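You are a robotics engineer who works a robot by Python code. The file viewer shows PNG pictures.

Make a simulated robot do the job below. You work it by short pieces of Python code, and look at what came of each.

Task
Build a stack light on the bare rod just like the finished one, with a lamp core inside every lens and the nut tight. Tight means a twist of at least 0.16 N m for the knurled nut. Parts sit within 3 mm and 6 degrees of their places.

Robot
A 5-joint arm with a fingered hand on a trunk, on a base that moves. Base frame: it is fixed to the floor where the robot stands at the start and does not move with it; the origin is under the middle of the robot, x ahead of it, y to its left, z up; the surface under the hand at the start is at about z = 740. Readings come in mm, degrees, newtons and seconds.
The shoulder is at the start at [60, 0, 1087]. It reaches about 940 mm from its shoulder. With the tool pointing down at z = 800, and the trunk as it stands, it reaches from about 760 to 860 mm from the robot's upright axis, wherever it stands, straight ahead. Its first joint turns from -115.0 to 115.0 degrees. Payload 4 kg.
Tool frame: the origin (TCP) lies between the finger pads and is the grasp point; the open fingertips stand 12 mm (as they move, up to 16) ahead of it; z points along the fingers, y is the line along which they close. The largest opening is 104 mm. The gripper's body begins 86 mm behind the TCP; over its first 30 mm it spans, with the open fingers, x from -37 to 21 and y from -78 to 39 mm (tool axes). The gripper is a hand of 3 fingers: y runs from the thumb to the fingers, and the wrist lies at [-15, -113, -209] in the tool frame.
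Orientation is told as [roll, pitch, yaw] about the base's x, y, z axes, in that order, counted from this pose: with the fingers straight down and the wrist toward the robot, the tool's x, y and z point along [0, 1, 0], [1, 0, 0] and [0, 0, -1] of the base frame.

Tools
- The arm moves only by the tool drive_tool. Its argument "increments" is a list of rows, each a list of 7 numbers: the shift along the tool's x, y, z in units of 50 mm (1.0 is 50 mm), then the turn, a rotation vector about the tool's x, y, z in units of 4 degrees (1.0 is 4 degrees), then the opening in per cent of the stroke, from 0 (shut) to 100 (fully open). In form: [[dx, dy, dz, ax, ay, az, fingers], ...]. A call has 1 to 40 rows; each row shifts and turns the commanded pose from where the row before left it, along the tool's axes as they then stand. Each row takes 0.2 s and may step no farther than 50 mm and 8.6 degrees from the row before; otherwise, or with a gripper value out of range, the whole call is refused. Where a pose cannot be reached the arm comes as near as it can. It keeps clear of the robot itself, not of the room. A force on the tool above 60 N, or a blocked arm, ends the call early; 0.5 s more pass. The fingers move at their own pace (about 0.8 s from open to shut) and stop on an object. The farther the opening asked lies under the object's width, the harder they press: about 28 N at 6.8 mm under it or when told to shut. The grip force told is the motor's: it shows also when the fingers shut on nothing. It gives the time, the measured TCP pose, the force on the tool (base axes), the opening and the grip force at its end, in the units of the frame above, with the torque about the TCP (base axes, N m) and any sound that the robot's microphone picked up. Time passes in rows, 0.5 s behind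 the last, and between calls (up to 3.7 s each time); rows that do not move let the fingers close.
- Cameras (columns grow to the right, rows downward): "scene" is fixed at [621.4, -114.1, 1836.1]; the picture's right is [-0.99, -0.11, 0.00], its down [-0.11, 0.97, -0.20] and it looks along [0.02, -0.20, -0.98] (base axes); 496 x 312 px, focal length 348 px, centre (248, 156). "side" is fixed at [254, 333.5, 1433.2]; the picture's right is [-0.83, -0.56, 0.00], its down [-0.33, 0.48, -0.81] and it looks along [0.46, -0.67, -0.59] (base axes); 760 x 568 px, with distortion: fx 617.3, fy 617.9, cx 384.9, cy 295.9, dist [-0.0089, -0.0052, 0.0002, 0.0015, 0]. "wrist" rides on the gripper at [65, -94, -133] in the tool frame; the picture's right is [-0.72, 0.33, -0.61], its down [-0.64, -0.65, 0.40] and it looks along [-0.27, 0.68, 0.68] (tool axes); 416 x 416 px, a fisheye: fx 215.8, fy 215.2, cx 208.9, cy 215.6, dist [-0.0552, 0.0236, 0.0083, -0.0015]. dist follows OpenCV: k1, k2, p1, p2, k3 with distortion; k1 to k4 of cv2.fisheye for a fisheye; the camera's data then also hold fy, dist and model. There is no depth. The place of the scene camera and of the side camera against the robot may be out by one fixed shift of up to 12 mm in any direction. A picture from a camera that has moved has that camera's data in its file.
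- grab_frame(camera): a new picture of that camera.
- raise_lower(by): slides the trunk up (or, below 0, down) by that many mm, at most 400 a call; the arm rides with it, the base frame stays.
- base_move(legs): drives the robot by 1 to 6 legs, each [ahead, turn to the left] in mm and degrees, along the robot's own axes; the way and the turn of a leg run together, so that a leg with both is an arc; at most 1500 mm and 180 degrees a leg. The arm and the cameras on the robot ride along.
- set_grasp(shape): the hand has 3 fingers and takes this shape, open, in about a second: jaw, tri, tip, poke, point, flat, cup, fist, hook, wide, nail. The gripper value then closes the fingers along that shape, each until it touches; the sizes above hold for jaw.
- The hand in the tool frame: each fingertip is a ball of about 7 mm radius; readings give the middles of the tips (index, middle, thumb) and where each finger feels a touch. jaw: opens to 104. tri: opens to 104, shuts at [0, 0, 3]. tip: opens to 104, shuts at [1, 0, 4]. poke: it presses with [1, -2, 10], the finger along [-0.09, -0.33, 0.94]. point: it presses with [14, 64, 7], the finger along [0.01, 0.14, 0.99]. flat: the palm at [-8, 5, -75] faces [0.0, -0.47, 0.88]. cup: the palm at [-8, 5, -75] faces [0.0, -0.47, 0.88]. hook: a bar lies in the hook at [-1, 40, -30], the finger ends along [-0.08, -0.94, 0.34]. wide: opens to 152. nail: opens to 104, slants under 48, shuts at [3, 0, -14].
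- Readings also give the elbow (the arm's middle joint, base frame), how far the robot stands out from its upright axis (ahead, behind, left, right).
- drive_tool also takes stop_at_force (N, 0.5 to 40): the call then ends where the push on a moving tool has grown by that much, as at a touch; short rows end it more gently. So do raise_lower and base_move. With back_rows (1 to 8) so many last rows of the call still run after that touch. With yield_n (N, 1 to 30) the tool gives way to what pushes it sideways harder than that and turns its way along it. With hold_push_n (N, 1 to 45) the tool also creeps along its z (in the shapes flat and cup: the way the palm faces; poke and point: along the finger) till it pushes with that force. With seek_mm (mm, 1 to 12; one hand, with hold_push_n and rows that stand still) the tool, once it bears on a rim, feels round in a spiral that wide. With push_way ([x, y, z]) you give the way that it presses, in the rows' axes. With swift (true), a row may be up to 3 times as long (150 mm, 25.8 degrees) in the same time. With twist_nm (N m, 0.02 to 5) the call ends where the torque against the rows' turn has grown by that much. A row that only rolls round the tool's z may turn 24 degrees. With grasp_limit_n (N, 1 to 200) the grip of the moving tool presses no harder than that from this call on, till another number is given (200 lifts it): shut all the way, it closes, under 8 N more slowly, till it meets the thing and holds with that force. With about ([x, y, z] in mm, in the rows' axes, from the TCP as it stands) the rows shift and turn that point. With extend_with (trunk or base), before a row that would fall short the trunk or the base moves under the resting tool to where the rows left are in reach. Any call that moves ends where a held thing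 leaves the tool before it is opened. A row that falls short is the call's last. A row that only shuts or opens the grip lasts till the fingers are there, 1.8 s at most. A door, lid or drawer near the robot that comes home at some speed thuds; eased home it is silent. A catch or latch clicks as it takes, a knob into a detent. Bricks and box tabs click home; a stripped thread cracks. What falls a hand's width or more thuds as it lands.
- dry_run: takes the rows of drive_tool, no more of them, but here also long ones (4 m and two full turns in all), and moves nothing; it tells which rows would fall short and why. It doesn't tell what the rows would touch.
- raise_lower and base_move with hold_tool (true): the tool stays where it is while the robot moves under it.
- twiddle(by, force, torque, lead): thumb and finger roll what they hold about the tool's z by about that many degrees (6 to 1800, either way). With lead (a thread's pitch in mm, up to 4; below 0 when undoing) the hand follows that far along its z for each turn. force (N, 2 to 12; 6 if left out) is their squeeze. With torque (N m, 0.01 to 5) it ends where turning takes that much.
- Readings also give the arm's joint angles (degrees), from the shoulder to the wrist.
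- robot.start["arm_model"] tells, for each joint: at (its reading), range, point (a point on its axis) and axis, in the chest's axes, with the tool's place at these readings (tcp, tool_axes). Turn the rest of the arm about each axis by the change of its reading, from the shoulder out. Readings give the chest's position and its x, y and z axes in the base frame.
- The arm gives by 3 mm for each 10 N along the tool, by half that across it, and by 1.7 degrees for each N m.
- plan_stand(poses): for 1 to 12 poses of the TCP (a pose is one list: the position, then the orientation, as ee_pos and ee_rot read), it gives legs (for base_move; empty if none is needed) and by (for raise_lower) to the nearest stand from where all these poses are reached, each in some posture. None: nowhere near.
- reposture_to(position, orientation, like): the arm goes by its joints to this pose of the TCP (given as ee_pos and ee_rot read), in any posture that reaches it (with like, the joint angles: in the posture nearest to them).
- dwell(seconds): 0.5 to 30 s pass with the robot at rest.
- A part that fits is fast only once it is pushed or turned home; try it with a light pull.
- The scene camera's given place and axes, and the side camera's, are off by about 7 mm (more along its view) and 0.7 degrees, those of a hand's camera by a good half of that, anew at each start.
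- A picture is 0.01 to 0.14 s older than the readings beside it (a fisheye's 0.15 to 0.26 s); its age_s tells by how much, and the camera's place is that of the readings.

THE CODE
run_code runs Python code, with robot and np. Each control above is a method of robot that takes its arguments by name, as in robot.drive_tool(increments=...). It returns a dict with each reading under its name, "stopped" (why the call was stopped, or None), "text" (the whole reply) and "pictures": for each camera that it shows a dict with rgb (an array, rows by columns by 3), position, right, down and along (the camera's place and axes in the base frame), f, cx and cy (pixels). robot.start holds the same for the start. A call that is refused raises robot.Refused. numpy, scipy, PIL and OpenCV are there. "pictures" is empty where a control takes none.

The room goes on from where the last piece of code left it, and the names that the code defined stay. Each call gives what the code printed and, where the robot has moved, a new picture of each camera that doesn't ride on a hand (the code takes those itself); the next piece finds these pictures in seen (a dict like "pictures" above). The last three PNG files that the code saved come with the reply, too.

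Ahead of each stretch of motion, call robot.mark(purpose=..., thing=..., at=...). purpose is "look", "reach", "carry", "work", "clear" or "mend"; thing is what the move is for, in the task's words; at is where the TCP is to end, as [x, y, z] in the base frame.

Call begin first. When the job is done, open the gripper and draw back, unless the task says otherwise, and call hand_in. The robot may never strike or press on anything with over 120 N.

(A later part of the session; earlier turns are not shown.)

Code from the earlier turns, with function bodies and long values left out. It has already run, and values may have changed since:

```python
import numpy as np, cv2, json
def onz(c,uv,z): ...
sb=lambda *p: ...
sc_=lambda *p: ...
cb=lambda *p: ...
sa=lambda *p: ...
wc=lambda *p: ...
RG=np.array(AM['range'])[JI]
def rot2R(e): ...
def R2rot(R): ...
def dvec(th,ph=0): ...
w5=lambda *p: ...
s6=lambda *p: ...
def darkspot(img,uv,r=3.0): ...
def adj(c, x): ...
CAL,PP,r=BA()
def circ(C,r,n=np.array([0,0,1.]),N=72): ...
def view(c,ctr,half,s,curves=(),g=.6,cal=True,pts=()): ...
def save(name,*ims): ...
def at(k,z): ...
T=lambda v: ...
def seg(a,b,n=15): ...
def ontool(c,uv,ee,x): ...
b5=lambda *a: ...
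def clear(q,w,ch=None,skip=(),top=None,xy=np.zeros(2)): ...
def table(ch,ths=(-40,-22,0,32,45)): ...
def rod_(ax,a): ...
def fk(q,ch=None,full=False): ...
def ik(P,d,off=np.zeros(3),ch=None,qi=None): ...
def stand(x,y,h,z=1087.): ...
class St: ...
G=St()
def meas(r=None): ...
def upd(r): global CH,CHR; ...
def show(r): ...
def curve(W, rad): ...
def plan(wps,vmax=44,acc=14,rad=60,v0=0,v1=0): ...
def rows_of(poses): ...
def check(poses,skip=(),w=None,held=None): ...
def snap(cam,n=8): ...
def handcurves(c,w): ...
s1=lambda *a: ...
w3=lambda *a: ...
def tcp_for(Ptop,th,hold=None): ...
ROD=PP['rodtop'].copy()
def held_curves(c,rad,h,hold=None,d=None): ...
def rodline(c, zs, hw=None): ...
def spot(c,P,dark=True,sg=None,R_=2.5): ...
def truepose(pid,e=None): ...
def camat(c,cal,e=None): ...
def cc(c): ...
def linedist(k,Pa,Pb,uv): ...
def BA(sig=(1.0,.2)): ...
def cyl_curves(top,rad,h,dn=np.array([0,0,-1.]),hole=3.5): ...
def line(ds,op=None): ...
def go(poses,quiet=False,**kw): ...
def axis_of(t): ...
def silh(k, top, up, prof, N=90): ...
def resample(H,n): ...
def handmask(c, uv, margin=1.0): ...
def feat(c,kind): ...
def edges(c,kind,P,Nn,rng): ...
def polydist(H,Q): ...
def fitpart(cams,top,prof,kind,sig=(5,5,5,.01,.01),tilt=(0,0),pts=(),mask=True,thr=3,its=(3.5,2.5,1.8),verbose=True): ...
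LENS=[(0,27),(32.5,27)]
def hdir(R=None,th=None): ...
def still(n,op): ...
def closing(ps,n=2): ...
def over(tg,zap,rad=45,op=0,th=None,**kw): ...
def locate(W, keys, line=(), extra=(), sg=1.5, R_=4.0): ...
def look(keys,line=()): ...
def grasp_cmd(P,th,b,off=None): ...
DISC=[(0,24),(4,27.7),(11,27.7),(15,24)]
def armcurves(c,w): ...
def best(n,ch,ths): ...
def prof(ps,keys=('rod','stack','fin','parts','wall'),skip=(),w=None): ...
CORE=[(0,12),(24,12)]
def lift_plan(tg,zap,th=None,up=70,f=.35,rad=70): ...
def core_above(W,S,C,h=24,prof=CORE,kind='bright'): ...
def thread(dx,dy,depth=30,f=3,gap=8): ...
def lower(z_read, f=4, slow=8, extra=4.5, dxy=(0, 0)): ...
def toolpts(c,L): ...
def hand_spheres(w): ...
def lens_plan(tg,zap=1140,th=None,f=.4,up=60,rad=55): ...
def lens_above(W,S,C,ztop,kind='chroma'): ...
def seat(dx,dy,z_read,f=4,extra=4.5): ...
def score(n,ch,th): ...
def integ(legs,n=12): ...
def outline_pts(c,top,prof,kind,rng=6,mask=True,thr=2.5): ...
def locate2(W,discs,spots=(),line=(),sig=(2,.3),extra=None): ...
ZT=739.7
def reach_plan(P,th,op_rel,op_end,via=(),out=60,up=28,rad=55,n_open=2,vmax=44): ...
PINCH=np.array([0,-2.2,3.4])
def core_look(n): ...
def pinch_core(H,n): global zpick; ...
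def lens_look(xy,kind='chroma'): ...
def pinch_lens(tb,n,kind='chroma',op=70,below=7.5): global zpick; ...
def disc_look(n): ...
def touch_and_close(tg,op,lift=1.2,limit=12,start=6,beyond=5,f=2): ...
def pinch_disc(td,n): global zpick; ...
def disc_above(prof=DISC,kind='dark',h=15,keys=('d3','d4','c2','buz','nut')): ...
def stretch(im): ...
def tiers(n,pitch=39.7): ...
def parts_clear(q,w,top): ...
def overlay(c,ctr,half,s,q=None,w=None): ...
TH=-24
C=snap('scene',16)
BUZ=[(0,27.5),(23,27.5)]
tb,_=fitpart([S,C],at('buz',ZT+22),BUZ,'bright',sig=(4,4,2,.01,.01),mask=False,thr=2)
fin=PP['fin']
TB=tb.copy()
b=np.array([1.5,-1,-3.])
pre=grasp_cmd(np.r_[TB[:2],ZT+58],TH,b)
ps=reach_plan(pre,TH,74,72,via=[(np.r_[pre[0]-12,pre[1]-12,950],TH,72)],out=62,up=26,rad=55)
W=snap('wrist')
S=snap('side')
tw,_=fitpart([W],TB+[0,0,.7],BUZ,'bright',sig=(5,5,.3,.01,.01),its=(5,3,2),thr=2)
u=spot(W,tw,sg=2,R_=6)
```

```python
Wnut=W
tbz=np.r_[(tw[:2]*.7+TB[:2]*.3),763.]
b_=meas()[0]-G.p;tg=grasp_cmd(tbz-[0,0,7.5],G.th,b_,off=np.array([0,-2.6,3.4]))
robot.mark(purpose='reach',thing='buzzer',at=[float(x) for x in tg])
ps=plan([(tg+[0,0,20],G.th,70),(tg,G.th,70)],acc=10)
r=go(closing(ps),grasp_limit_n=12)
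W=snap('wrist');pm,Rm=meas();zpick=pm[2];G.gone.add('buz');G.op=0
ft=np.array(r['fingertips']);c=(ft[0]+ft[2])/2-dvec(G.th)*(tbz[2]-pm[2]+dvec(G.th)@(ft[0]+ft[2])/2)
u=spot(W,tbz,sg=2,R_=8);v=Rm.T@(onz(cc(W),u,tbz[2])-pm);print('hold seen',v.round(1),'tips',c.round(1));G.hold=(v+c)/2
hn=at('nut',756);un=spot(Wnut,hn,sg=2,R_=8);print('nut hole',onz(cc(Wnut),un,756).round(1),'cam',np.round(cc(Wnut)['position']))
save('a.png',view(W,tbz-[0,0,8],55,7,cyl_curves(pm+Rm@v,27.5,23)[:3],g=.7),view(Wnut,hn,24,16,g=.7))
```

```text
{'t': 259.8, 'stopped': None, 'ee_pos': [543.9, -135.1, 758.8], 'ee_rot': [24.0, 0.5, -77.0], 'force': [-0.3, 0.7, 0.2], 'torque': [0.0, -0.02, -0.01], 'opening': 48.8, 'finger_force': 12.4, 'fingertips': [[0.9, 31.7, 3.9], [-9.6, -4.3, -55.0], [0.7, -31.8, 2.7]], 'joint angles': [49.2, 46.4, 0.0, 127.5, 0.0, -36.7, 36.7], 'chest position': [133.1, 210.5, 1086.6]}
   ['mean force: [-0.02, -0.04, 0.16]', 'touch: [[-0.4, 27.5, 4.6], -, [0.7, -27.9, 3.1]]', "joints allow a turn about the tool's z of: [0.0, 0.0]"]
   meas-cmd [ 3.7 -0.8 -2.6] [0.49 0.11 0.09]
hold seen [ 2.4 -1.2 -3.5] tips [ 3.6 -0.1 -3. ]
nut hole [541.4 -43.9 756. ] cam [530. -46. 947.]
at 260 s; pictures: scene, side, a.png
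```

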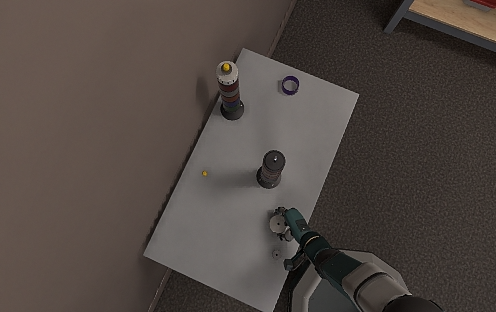

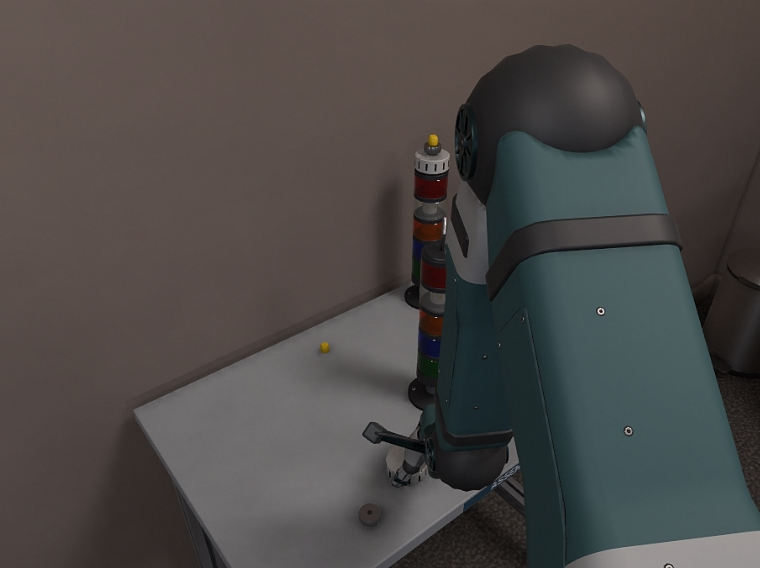

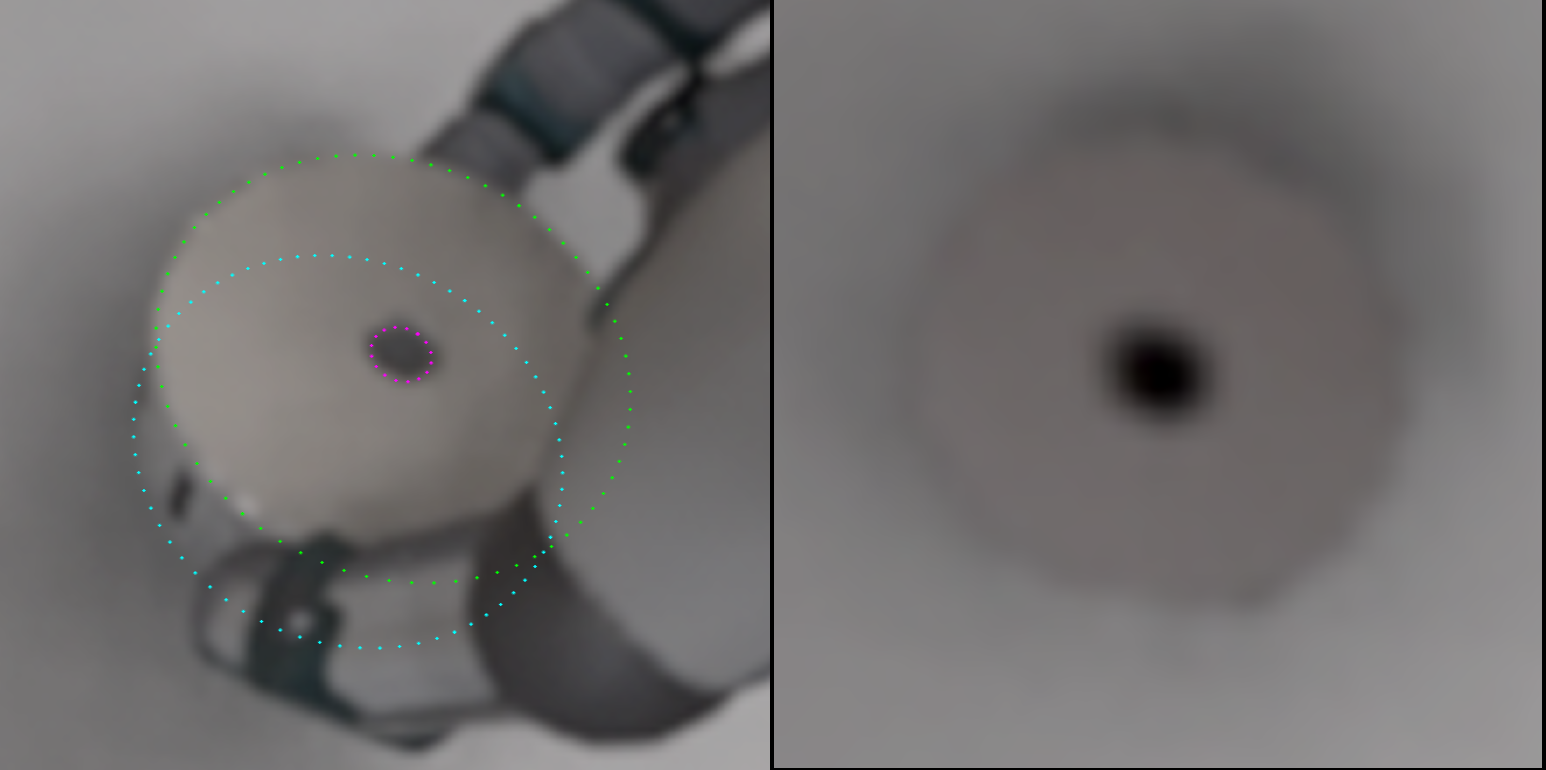

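```python
b=np.array([0.5,-0.3,-3.5])
tg=tcp_for(ROD+[0,0,36],TH)-b
ps=plan([(G.p+[0,0,100],TH,0),(np.r_[G.p[:2]*.75+tg[:2]*.25,1125],TH,0),(np.r_[G.p[:2]*.08+tg[:2]*.92,1112],TH,0),(tg,TH,0)],rad=55)
o=check(ps,w=50,held=(28,20))
for x in ps[-7:]: print(x[0].round(),np.hypot(*(x[0]-ROD)[:2]).round())
assert o['rod'][0]>15 and o['stack'][0]>25 and o['held-rod'][0]>7
robot.mark(purpose='carry',thing='buzzer onto the rod',at=[float(x) for x in tg])
r=go(ps)
W,S,C=disc_above(BUZ,'bright',23,keys=('nut','cap'))
pt,Rt=truepose(W['pid']);t0=pt+Rt@G.hold
uW=spot(W,t0,sg=2,R_=5);uC=spot(C,t0,R_=2.)
print('wrist hole',(onz(cc(W),uW,t0[2])-ROD).round(1) if uW is not None else None,'scene hole',(onz(cc(C),uC,t0[2])-ROD).round(1) if uC is not None else None)
```

```text
14 rows {'rod': (34, 13), 'fin': (198, 13), 'wall': (245, 13), 'stack': (65, 6), 'parts': (40, 0), 'held-rod': (13, 13), 'held-fin': (199, 13)} maxrot 0.39
[ 548. -159. 1040.] 128.0
[ 550. -166. 1083.] 120.0
[ 558. -191. 1116.] 94.0
[ 570. -232. 1116.] 51.0
[ 580. -264. 1105.] 19.0
[ 584. -278. 1091.] 4.0
[ 585. -281. 1085.] 2.0
{'t': 263.1, 'stopped': None, 'ee_pos': [590.6, -282.0, 1080.9], 'ee_rot': [23.9, 0.3, -82.7], 'force': [-0.7, 0.2, -0.9], 'torque': [-0.01, 0.01, 0.01], 'opening': 47.6, 'finger_force': 12.0, 'fingertips': [[0.2, 31.8, 4.4], [-9.6, -3.0, -57.7], [0.1, -32.4, 3.3]], 'joint angles': [54.9, 20.3, 0.0, 96.2, 0.0, 20.7, 36.6], 'chest position': [133.0, 210.5, 1086.6]}
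   ['touch: [[-0.3, 26.5, 3.9], -, [1.0, -27.8, 3.5]]', "joints allow a turn about the tool's z of: [0.0, 0.0]"]
   meas-cmd [ 5.6 -0.9 -4. ] [0.29 0.14 0.14]
pose 27 err [ 2.48  0.73  0.32  0.09 -0.48  0.04] true-cmd [ 8.1 -0.2 -3.7] ['cap'] 0 res [-1.3 -0.1]
guess-rod [ 7.6  0.1 35.8]
['wrist'] tilt [1.3 0.2] top-rod [ 5.2 -0.4 35.8] bottom-rod [ 4.6 -0.4 12.8] [10]
['side'] tilt [-4.6 -1.4] top-rod [ 3.1  0.1 35.5] bottom-rod [ 4.9  0.7 12.6] [45]
['scene'] tilt [ 0.  -0.3] top-rod [ 0.6  0.9 35.8] bottom-rod [ 0.6  1.1 12.8] [26]
['wrist', 'side', 'scene'] tilt [-3.8 -0.3] top-rod [ 4.4 -1.8 34.4] bottom-rod [ 5.9 -1.7 11.4] [8, 45, 26]
wrist hole None scene hole None
at 263 s; pictures: scene, side, a.png
```

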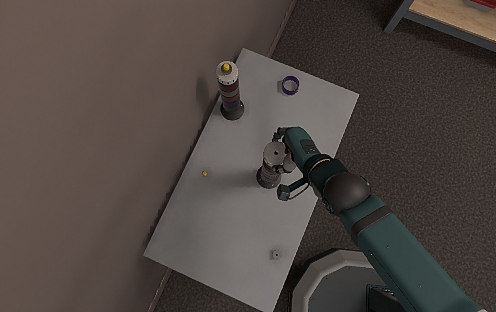

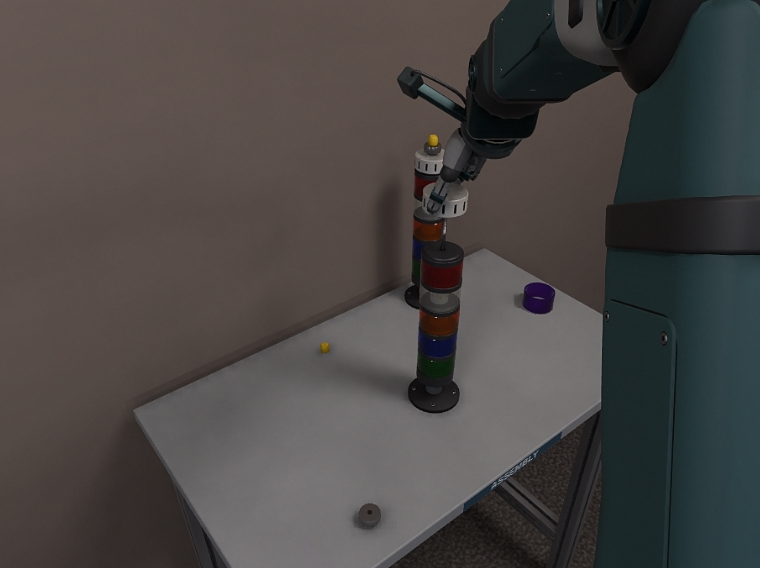

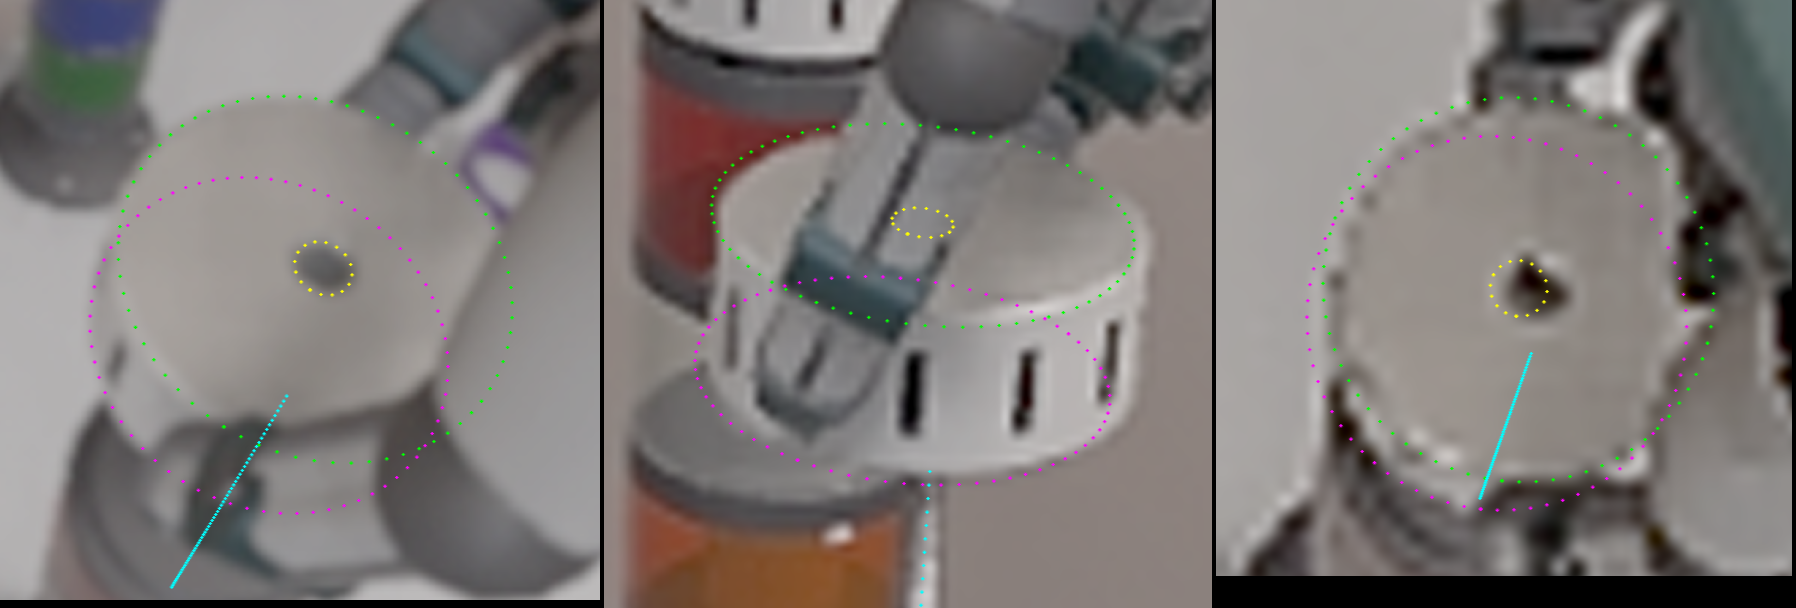

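```python
W=snap('wrist',12);S=snap('side',12);C=snap('scene',12)
pm,Rm=meas();t0=ROD+[2.5,-1,35.3]
uW=spot(W,t0,sg=2,R_=8);uC=spot(C,t0,R_=3.)
print('wrist hole (by reading)',(onz(cc(W),uW,t0[2])-ROD).round(1) if uW is not None else None,'scene hole',(onz(cc(C),uC,t0[2])-ROD).round(1) if uC is not None else None)
B2=[(0,28),(23,28)]
for cams in([S],[C],[S,C]):
    t,tl=fitpart(cams,t0,B2,'bright',sig=(3,3,1.2,1,1),thr=2,verbose=False,its=(3,2,1.5));print([c['id'] for c in cams],'tilt',tl.round(1),'top-rod',(t-ROD).round(1),'bottom-rod',(t-axis_of(tl)*23-ROD).round(1),[len(e) for e in fitpart.E])
t,tl=fitpart([S],t0,B2,'bright',sig=(3,3,1.2,1,1),thr=2,pts=[(C,uC,.3)],its=(3,2,1.5));print('S+scene hole',(t-ROD).round(1),tl.round(1))
up=axis_of(tl);cv=[circ(t-up*d,r_,up) for d,r_ in B2]+[np.linspace(ROD,ROD-[0,0,120],60),circ(t,4,up,N=16)]
save('a.png',view(W,t-[0,0,10],50,6,cv,g=.5),view(S,t-[0,0,16],32,9.5,cv,g=.7),view(C,t,18,16,cv,g=.7))
```

```text
wrist hole (by reading) [ 1.3 -1.6 35.3] scene hole [ 2.1 -1.4 35.3]
['side'] tilt [ 0.1 -1. ] top-rod [ 3.  -2.  35.6] bottom-rod [ 2.9 -1.5 12.6] [54]
['scene'] tilt [-0.  -0.1] top-rod [ 0.6  0.7 35.3] bottom-rod [ 0.6  0.8 12.3] [26]
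['side', 'scene'] tilt [ 0.  -1.2] top-rod [ 1.4  1.  37.3] bottom-rod [ 1.3  1.5 14.3] [54, 28]
top [ 589.3 -281.7 1085.7] tilt [-0.  -1.2] edge bias [-0.29] n [54] sd [0.4  0.67 0.43 0.57 1.11] cost 5.1
S+scene hole [ 2.5 -1.1 36.1] [-0.  -1.2]
at 263 s; pictures: a.png
```

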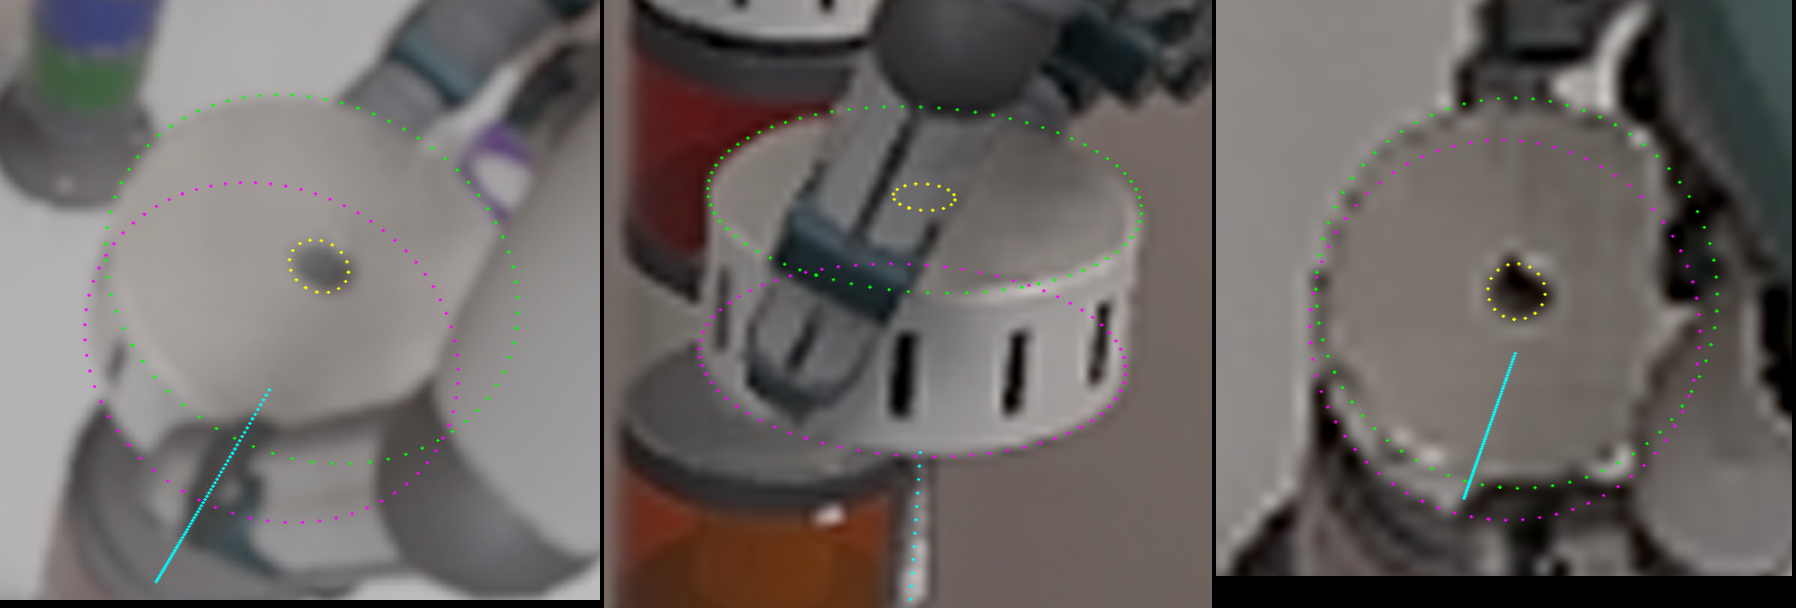

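```python
robot.mark(purpose='carry',thing='buzzer down onto the top disc',at=[587.,-282.,float(zpick+263.5)])
ok=thread(-1.8,1.3,34)
if ok:
    r=lower(zpick+263.5,f=4)
S=snap('side');W=snap('wrist');t=np.r_[ROD[:2],1026]
save('a.png',view(S,t-[0,0,15],(36,46),9,g=.7),view(S,np.r_[PP['fin'][:2],1015],(32,40),10,g=.7),view(W,t-[0,0,5],55,6,g=.6))
```

```text
{'t': 265.3, 'stopped': None, 'ee_pos': [587.8, -282.8, 1047.8], 'ee_rot': [24.0, 0.2, -82.8], 'force': [-0.1, -0.5, -0.9], 'torque': [0.0, -0.03, -0.01], 'opening': 47.6, 'finger_force': 11.9, 'fingertips': [[0.2, 31.8, 4.4], [-9.6, -3.0, -57.7], [0.6, -32.5, 4.1]], 'joint angles': [55.0, 22.2, 0.0, 99.2, 0.0, 15.7, 36.5], 'chest position': [133.0, 210.6, 1086.6]}
   ['touch: [[0.0, 27.5, 4.1], -, [1.9, -27.5, 3.1]]', "joints allow a turn about the tool's z of: [0.0, 0.0]"]
   meas-cmd [ 4.6 -3.  -3.1] [0.2  0.02 0.1 ]
{'t': 266.3, 'stopped': None, 'ee_pos': [587.1, -281.4, 1029.9], 'ee_rot': [24.0, 0.3, -82.7], 'force': [0.9, -0.1, -1.0], 'torque': [0.03, 0.0, 0.01], 'opening': 47.6, 'finger_force': 12.3, 'fingertips': [[0.2, 31.8, 4.4], [-9.6, -3.0, -57.7], [0.6, -32.5, 4.1]], 'joint angles': [54.9, 23.5, 0.0, 100.5, 0.0, 13.2, 36.6], 'chest position': [133.1, 210.5, 1086.6]}
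   ['touch: [[0.7, 27.1, 4.3], -, [0.3, -26.7, 4.0]]', "joints allow a turn about the tool's z of: [0.0, 0.0]"]
   meas-cmd [ 3.9 -1.6 -3.5] [0.3  0.04 0.21]
{'t': 268.5, 'stopped': "stopped in row 7: the force on the tool changed by as much as was asked; the commanded pose now lies on the row's line, as far along as the tool got", 'ee_pos': [587.5, -282.4, 1021.7], 'ee_rot': [24.0, 0.1, -82.6], 'force': [-0.1, 0.0, 0.9], 'torque': [-0.06, 0.01, 0.01], 'opening': 47.3, 'finger_force': 12.0, 'fingertips': [[0.2, 31.8, 4.4], [-9.6, -3.0, -57.7], [-0.9, -32.9, 3.3]], 'joint angles': [55.0, 24.2, 0.0, 101.0, 0.0, 11.8, 36.6], 'chest position': [133.0, 210.6, 1086.6]}
   ['touch: [[0.4, 26.3, 4.1], -, [0.3, -26.7, 2.6]]', "joints allow a turn about the tool's z of: [0.0, 0.0]", "stopped in row 7: the force on the tool changed by as much as was asked; the commanded pose now lies on the row's line, as far along as the tool got"]
   meas-cmd [ 3.9 -1.6 -3.5] [0.1  0.01 0.33]
   seated at 1021.7 expected 1022.3
at 269 s; pictures: scene, side, a.png
```

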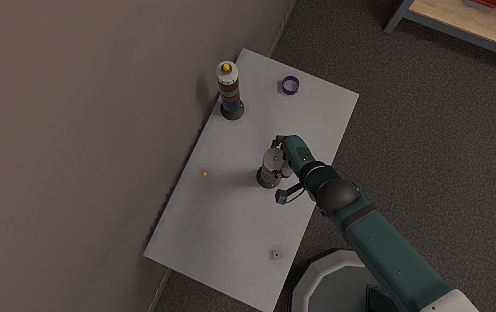

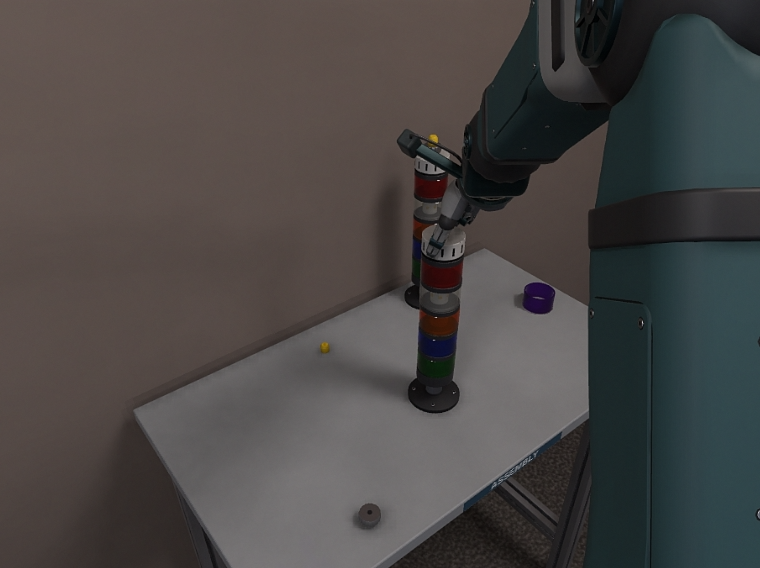

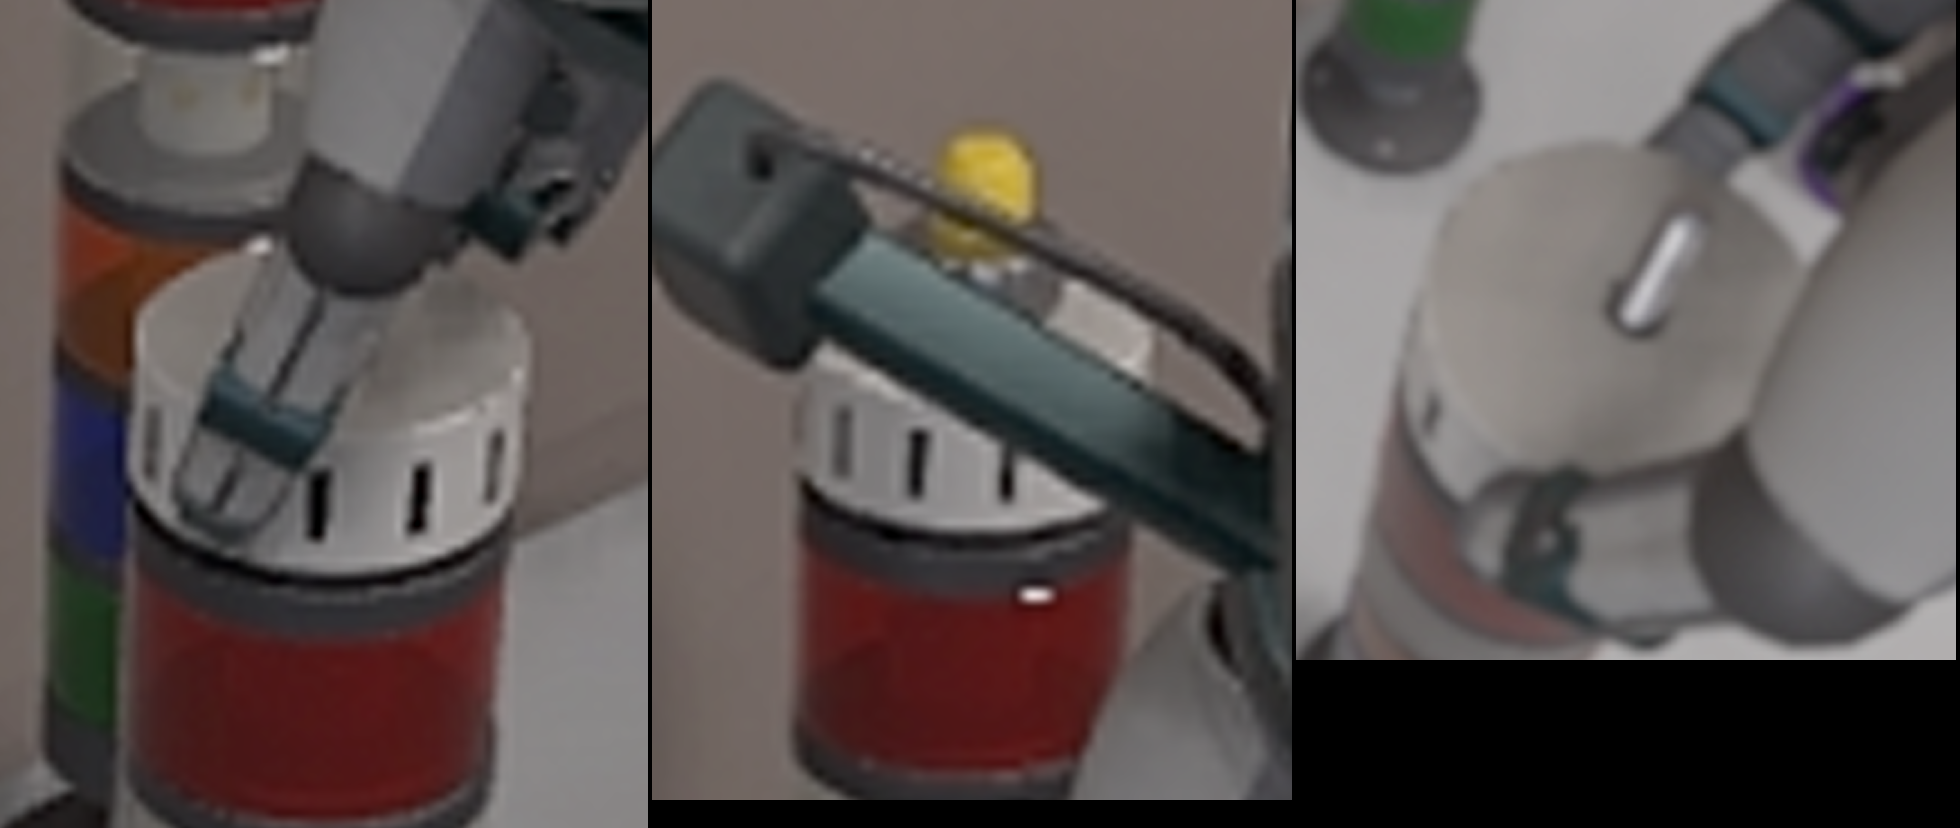

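```python
G.top=1027
TH=0.
NUT=np.array([540.4,-43.9,756.5])
for z in (ZT+14,ZT+50):
    p_,R_,q,e=ik(np.r_[NUT[:2],z],dvec(0),off=PINCH);print(z,q.round(1),round(e,2))
for z in (1030,1075):
    p_,R_,q,e=ik(np.r_[ROD[:2],z],dvec(0),off=PINCH);print(z,q.round(1),round(e,2),{k:round(v) for k,v in clear(q,22,skip=G.gone|{'nut'},top=G.top).items()})
b=np.array([2.,-1,-2.8])
pre=grasp_cmd(np.r_[NUT[:2],ZT+48],0.,b)
th0=G.th
ps=reach_plan(pre,0.,74,48,via=[(np.r_[pre[0]-8,pre[1]-25,940],-6.,52),(pre+[0,0,50],0.,48)],out=60,up=30,rad=55,vmax=41)
check(ps);prof(ps)
print(robot.dry_run(increments=rows_of(ps))['text'])
```

```text
753.7 [ 38.9  41.4 133.8 -32.2  -0. ] 0.0
789.7 [ 38.9  34.4 135.8 -27.3  -0. ] 0.0
1030 [53.3 26.8 90.5 25.6 -0. ] 0.0 {'rod': 2, 'fin': 188, 'wall': 225, 'stack': -5, 'parts': 326}
1075 [53.3 24.4 86.7 31.9 -0. ] 0.0 {'rod': 19, 'fin': 201, 'wall': 225, 'stack': 40, 'parts': 364}
17 rows {'rod': (7, 0), 'fin': (177, 1), 'wall': (236, 0), 'stack': (5, 1), 'parts': (32, 16)} maxrot 1.62
[ 584. -281. 1025.] -24 74 {'rod': 7, 'stack': 5}
[ 584. -281. 1025.] -24 74 {'rod': 7, 'stack': 5}
[ 578. -282. 1028.] -24 74 {'rod': 17, 'stack': 10}
[ 560. -283. 1037.] -24 74 {'rod': 35, 'stack': 17}
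[ 533. -270. 1042.] -23 72 {'stack': 26}
[ 526. -240. 1030.] -20 69 {'rod': 42, 'stack': 17}
[ 527. -210. 1014.] -18 66 {'stack': 22}
[ 528. -180.  998.] -15 63 {'stack': 42}
[ 529. -149.  982.] -13 60 {}
[ 530. -119.  966.] -10 57 {}
[532. -91. 947.] -8 54 {}
[534. -69. 921.] -5 52 {}
[536. -56. 889.] -3 50 {}
[539. -49. 853.] -1 49 {}
[540. -45. 820.] 0 48 {}
[540. -44. 801.] 0 48 {'parts': 38}
[540. -44. 794.] 0 48 {'parts': 32}
every row is in reach
fingertips at the last pose, as now bent (base frame): [[567.0, -64.0, 786.0], [535.0, -50.0, 849.0], [516.0, -25.0, 788.0]]
at 269 s; pictures: scene, side
```

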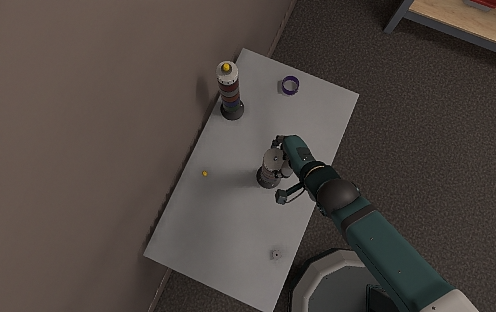

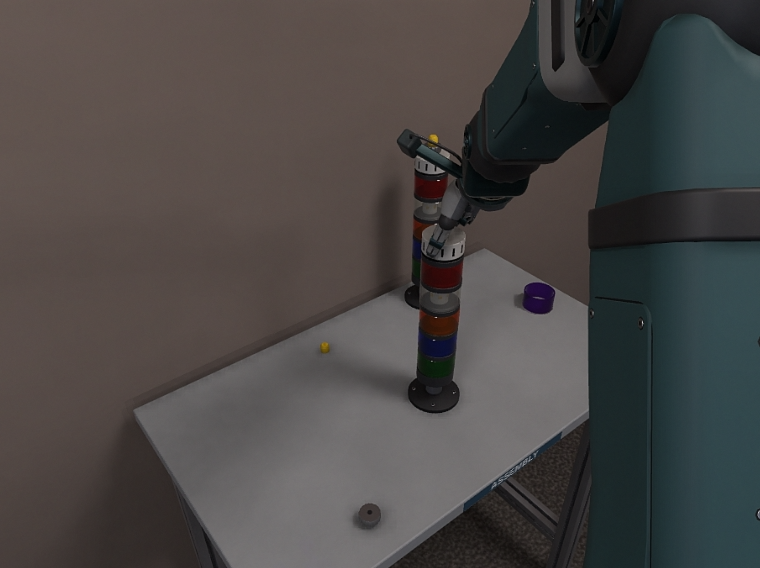

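```python
robot.mark(purpose='reach',thing='knurled nut',at=[float(x) for x in pre])
r=go(ps)
W=snap('wrist');S=snap('side');C=snap('scene')
u=spot(W,NUT,sg=1.8,R_=7);Hn=onz(cc(W),u,NUT[2]);print('hole',Hn.round(1))
save('a.png',view(W,(208,208),208,1.9,g=.6),view(W,Hn,30,12,[circ(Hn,13.5),circ(Hn-[0,0,11],13.5)],g=.7))
```

```text
{'t': 273.2, 'stopped': None, 'ee_pos': [543.0, -43.4, 790.1], 'ee_rot': [-0.1, 0.1, -38.1], 'force': [-0.4, 0.5, -0.9], 'torque': [0.0, 0.01, 0.03], 'opening': 49.8, 'finger_force': 0.1, 'fingertips': [[-0.2, 31.8, 3.8], [-8.4, -3.2, -47.7], [0.4, -33.5, 2.1]], 'joint angles': [38.8, 35.0, 0.0, 135.6, 0.0, -27.4, 0.0], 'chest position': [133.1, 210.6, 1086.6]}
   ["joints allow a turn about the tool's z of: [0.0, 0.0]"]
   meas-cmd [ 2.9  0.9 -3.8] [-0.02  0.14  0.26]
hole [539.4 -42.2 756.5]
at 273 s; pictures: scene, side, a.png
```

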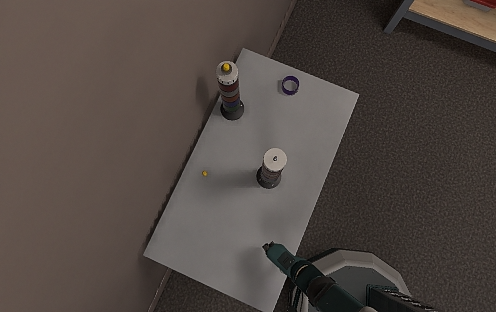

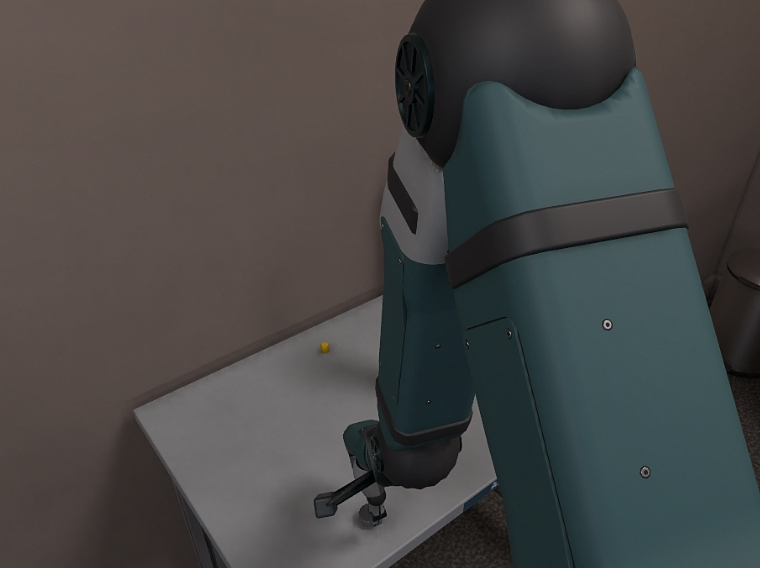

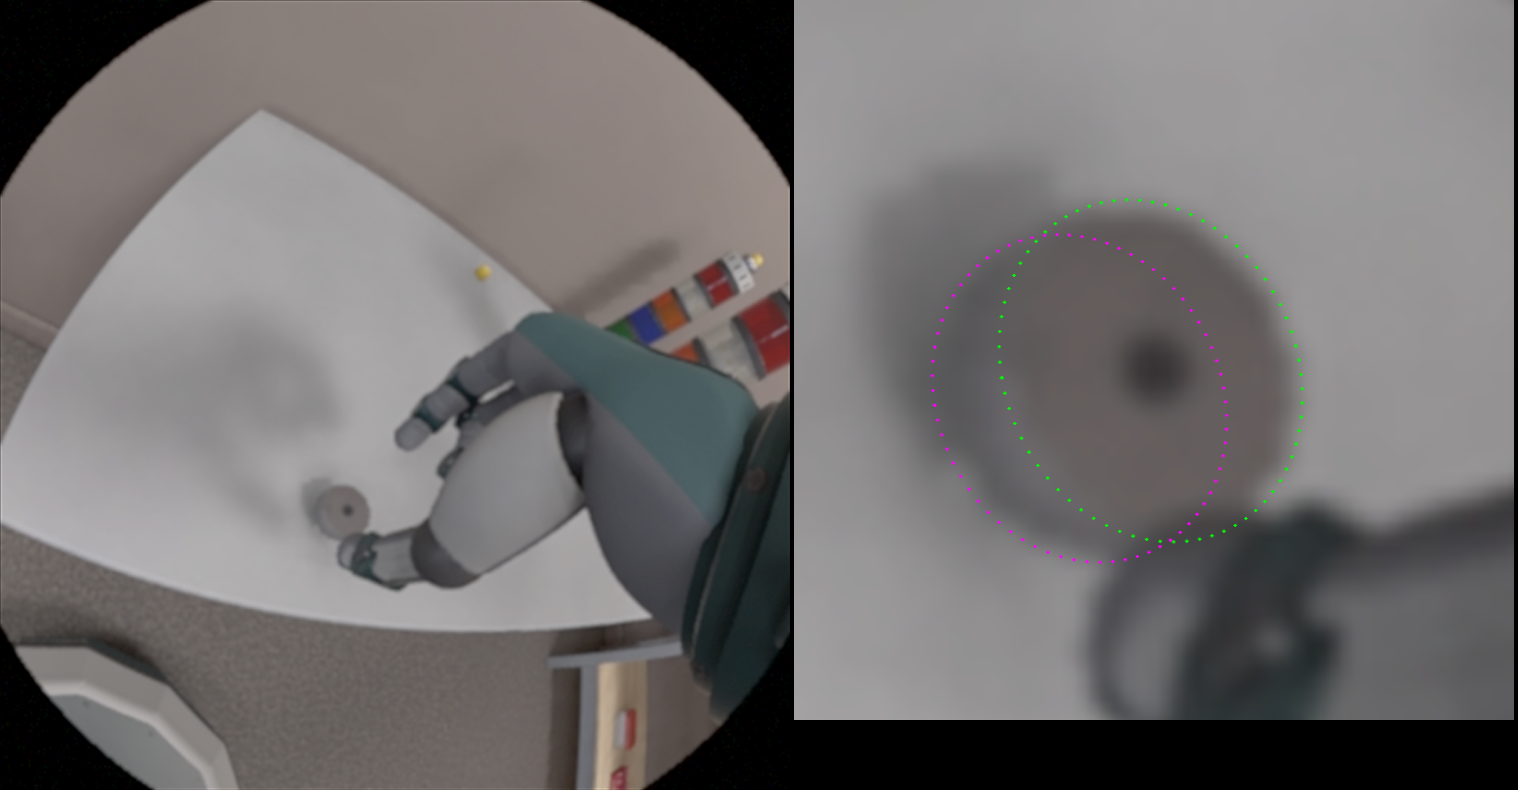

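```python
Hn2=np.r_[Hn[:2]*.45+NUT[:2]*.55,ZT+12.0]
b_=meas()[0]-G.p;b_[2]=-3.0
tg=grasp_cmd(Hn2,0.,b_,off=np.array([0,-1.6,3.4]))
robot.mark(purpose='reach',thing='knurled nut',at=[float(x) for x in tg+b_])
ps=plan([(tg+[0,0,18],0.,44),(tg,0.,44)],acc=10)
r=go(closing(ps),grasp_limit_n=10)
W=snap('wrist');S=snap('side');pm,Rm=meas();zpick=pm[2];G.gone.add('nut');G.op=0
ft=np.array(r['fingertips']);c=(ft[0]+ft[2])/2;c[2]=pm[2]-756.5
u=spot(W,pm+Rm@c,sg=2,R_=8);print('tips',c.round(1))
for z in (757.5,756.5,755.5,754.5): print(z,(Rm.T@(onz(cc(W),u,z)-pm)).round(1),onz(cc(W),u,z).round(1))
Hh=onz(cc(W),u,755.5)
save('a.png',view(W,Hh,36,12,[circ(Hh,13.2),circ(Hh-[0,0,11],13.2)],g=.7),view(S,Hh,26,16,[circ(Hh,13.2)],g=.6))
```

```text
{'t': 276.5, 'stopped': None, 'ee_pos': [539.7, -45.5, 755.8], 'ee_rot': [-0.1, 0.1, -38.1], 'force': [-0.3, -0.6, 0.3], 'torque': [-0.03, 0.0, 0.0], 'opening': 22.2, 'finger_force': 10.3, 'fingertips': [[1.2, 19.0, 4.0], [-8.3, -3.1, -55.7], [-0.2, -18.7, 2.9]], 'joint angles': [39.0, 41.7, 0.0, 133.8, 0.0, -32.3, -0.2], 'chest position': [133.1, 210.6, 1086.6]}
   ['mean force: [-0.08, -0.01, 0.12]', 'touch: [[0.2, 13.8, 4.0], -, [0.9, -13.2, 3.5]]', "joints allow a turn about the tool's z of: [0.0, 0.0]"]
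   meas-cmd [ 1.4 -0.5 -2.3] [-0.02  0.14  0.49]
tips [ 0.5  0.2 -0.7]
757.5 [ 2.6 -3.4 -1.7] [538.7 -41.4 757.5]
756.5 [ 2.1 -2.6 -0.7] [538.9 -42.2 756.5]
755.5 [ 1.6 -1.9  0.3] [539.2 -43.  755.5]
754.5 [ 1.1 -1.2  1.3] [539.4 -43.9 754.5]
at 276 s; pictures: scene, side, a.png
```

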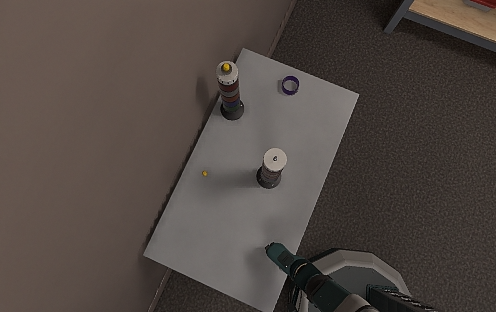

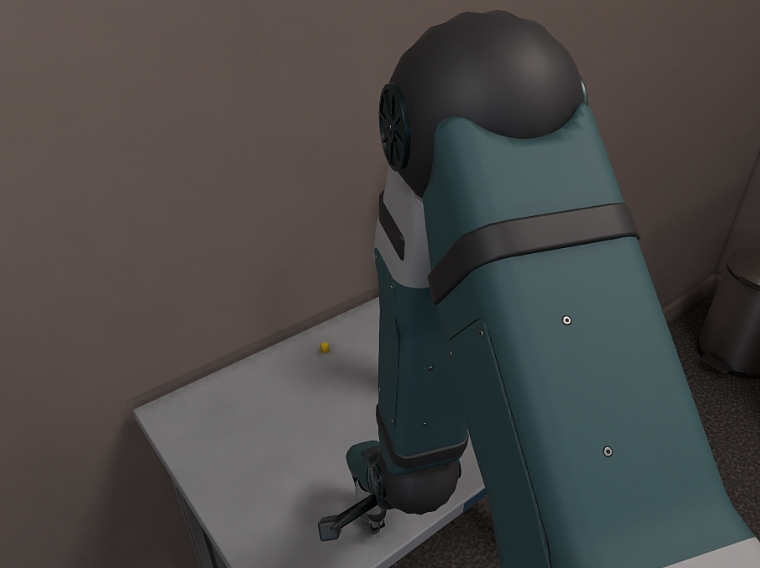

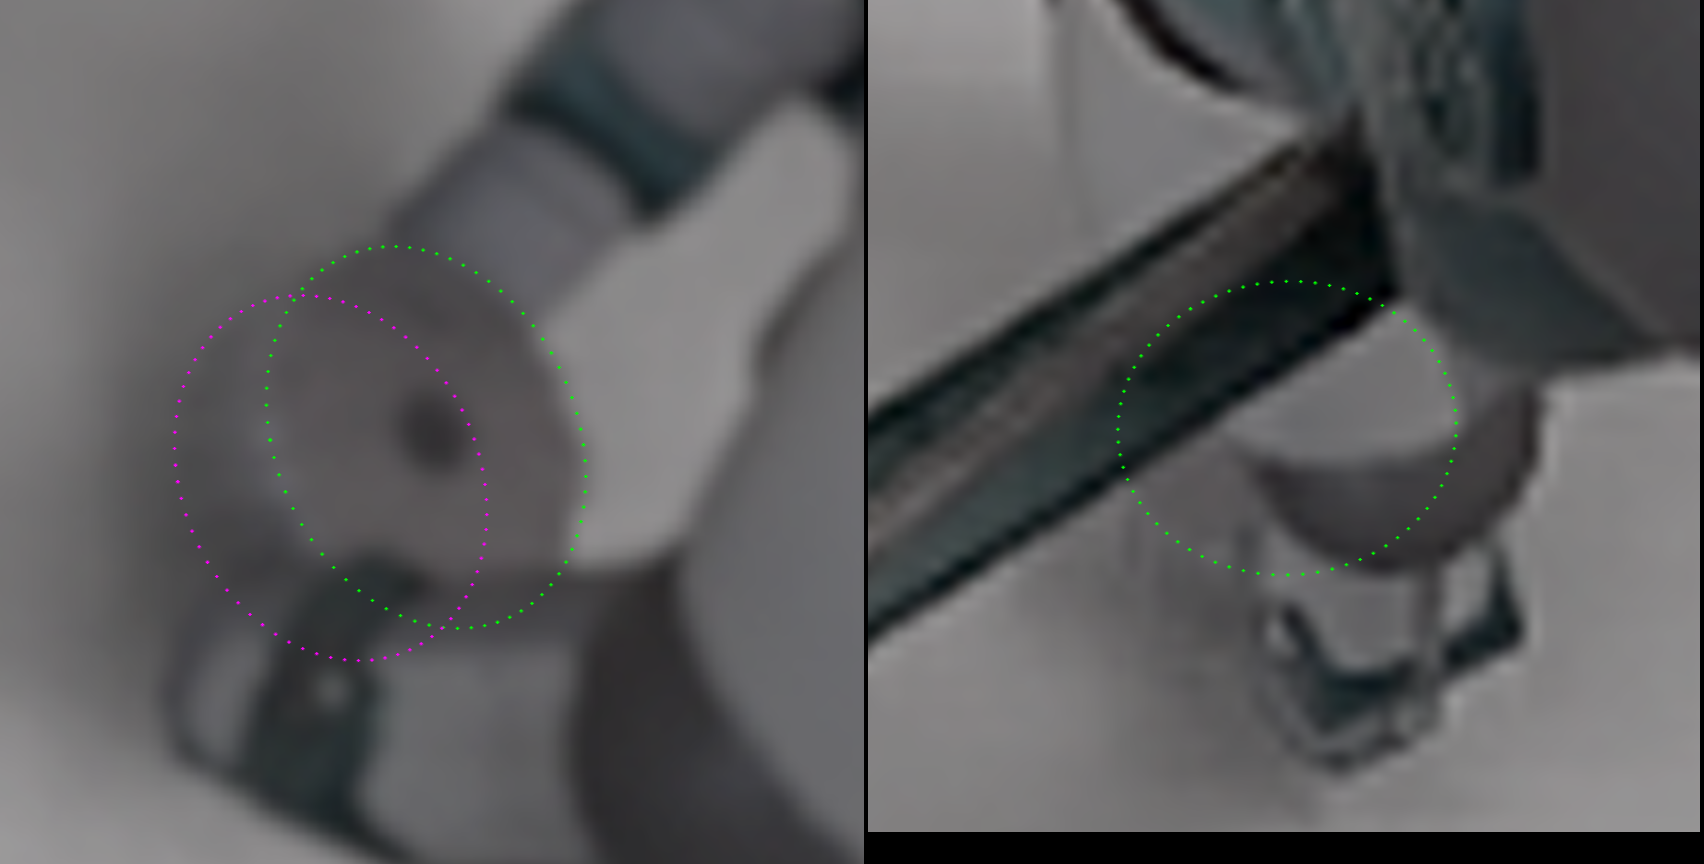

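```python
G.hold=np.array([.8,-.2,1.0])
b=np.array([2.8,-1.4,-3.5])
tg=tcp_for(ROD+[0,0,28.5],0.)-b
ps=plan([(G.p+[0,-8,110],0.,0),(np.r_[G.p[:2]*.6+tg[:2]*.4,1115],0.,0),(np.r_[G.p[:2]*.06+tg[:2]*.94,1105],0.,0),(tg,0.,0)],rad=55)
o=check(ps,w=24,held=(14,22))
for x in ps[-7:]: print(x[0].round(),np.hypot(*(x[0]-ROD)[:2]).round())
assert o['rod'][0]>12 and o['stack'][0]>25 and o['held-rod'][0]>5
robot.mark(purpose='carry',thing='knurled nut onto the rod',at=[float(x) for x in tg+b])
r=go(ps)
W=snap('wrist',12);S=snap('side',12);C=snap('scene',12);pm,Rm=meas();t0=pm+Rm@G.hold;print('guess',(t0-ROD).round(1))
cv=[circ(t0,13.3),circ(t0-[0,0,11],13.3),circ(t0-[0,0,17],8),np.linspace(ROD,ROD-[0,0,24],12)]
save('a.png',view(W,t0-[0,0,15],42,8,cv,g=.6),view(S,t0-[0,0,20],(26,32),12,cv,g=.6),view(C,t0,18,16,cv[:1],g=.6))
save('b.png',view(W,t0-[0,0,15],42,10,g=.6),view(S,t0-[0,0,20],(26,32),14,g=.6))
```

```text
15 rows {'rod': (23, 14), 'fin': (207, 14), 'wall': (231, 14), 'stack': (45, 14), 'parts': (291, 0), 'held-rod': (9, 14), 'held-fin': (215, 14)} maxrot 0.58
[ 553. -121. 1065.] 163.0
[ 558. -145. 1099.] 138.0
[ 565. -185. 1111.] 98.0
[ 573. -227. 1108.] 55.0
[ 579. -259. 1099.] 23.0
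[ 583. -276. 1088.] 6.0
[ 583. -280. 1083.] 3.0
{'t': 280.0, 'stopped': None, 'ee_pos': [586.7, -280.5, 1078.8], 'ee_rot': [-0.3, 0.2, -52.4], 'force': [-0.2, -0.9, -0.3], 'torque': [-0.02, 0.0, 0.0], 'opening': 21.9, 'finger_force': 9.5, 'fingertips': [[1.0, 18.1, 4.4], [-8.8, -2.4, -58.1], [-0.2, -18.7, 2.9]], 'joint angles': [53.3, 24.3, 0.0, 86.7, 0.0, 32.3, -0.4], 'chest position': [133.0, 210.6, 1086.6]}
   ['touch: [[0.1, 14.0, 3.8], -, [0.6, -13.3, 3.1]]', "joints allow a turn about the tool's z of: [0.0, 0.0]"]
   meas-cmd [ 3.2 -0.7 -3.8] [-0.02  0.36  0.49]
guess [ 0.4  0.7 28.2]
at 280 s; pictures: scene, side, a.png, b.png
```

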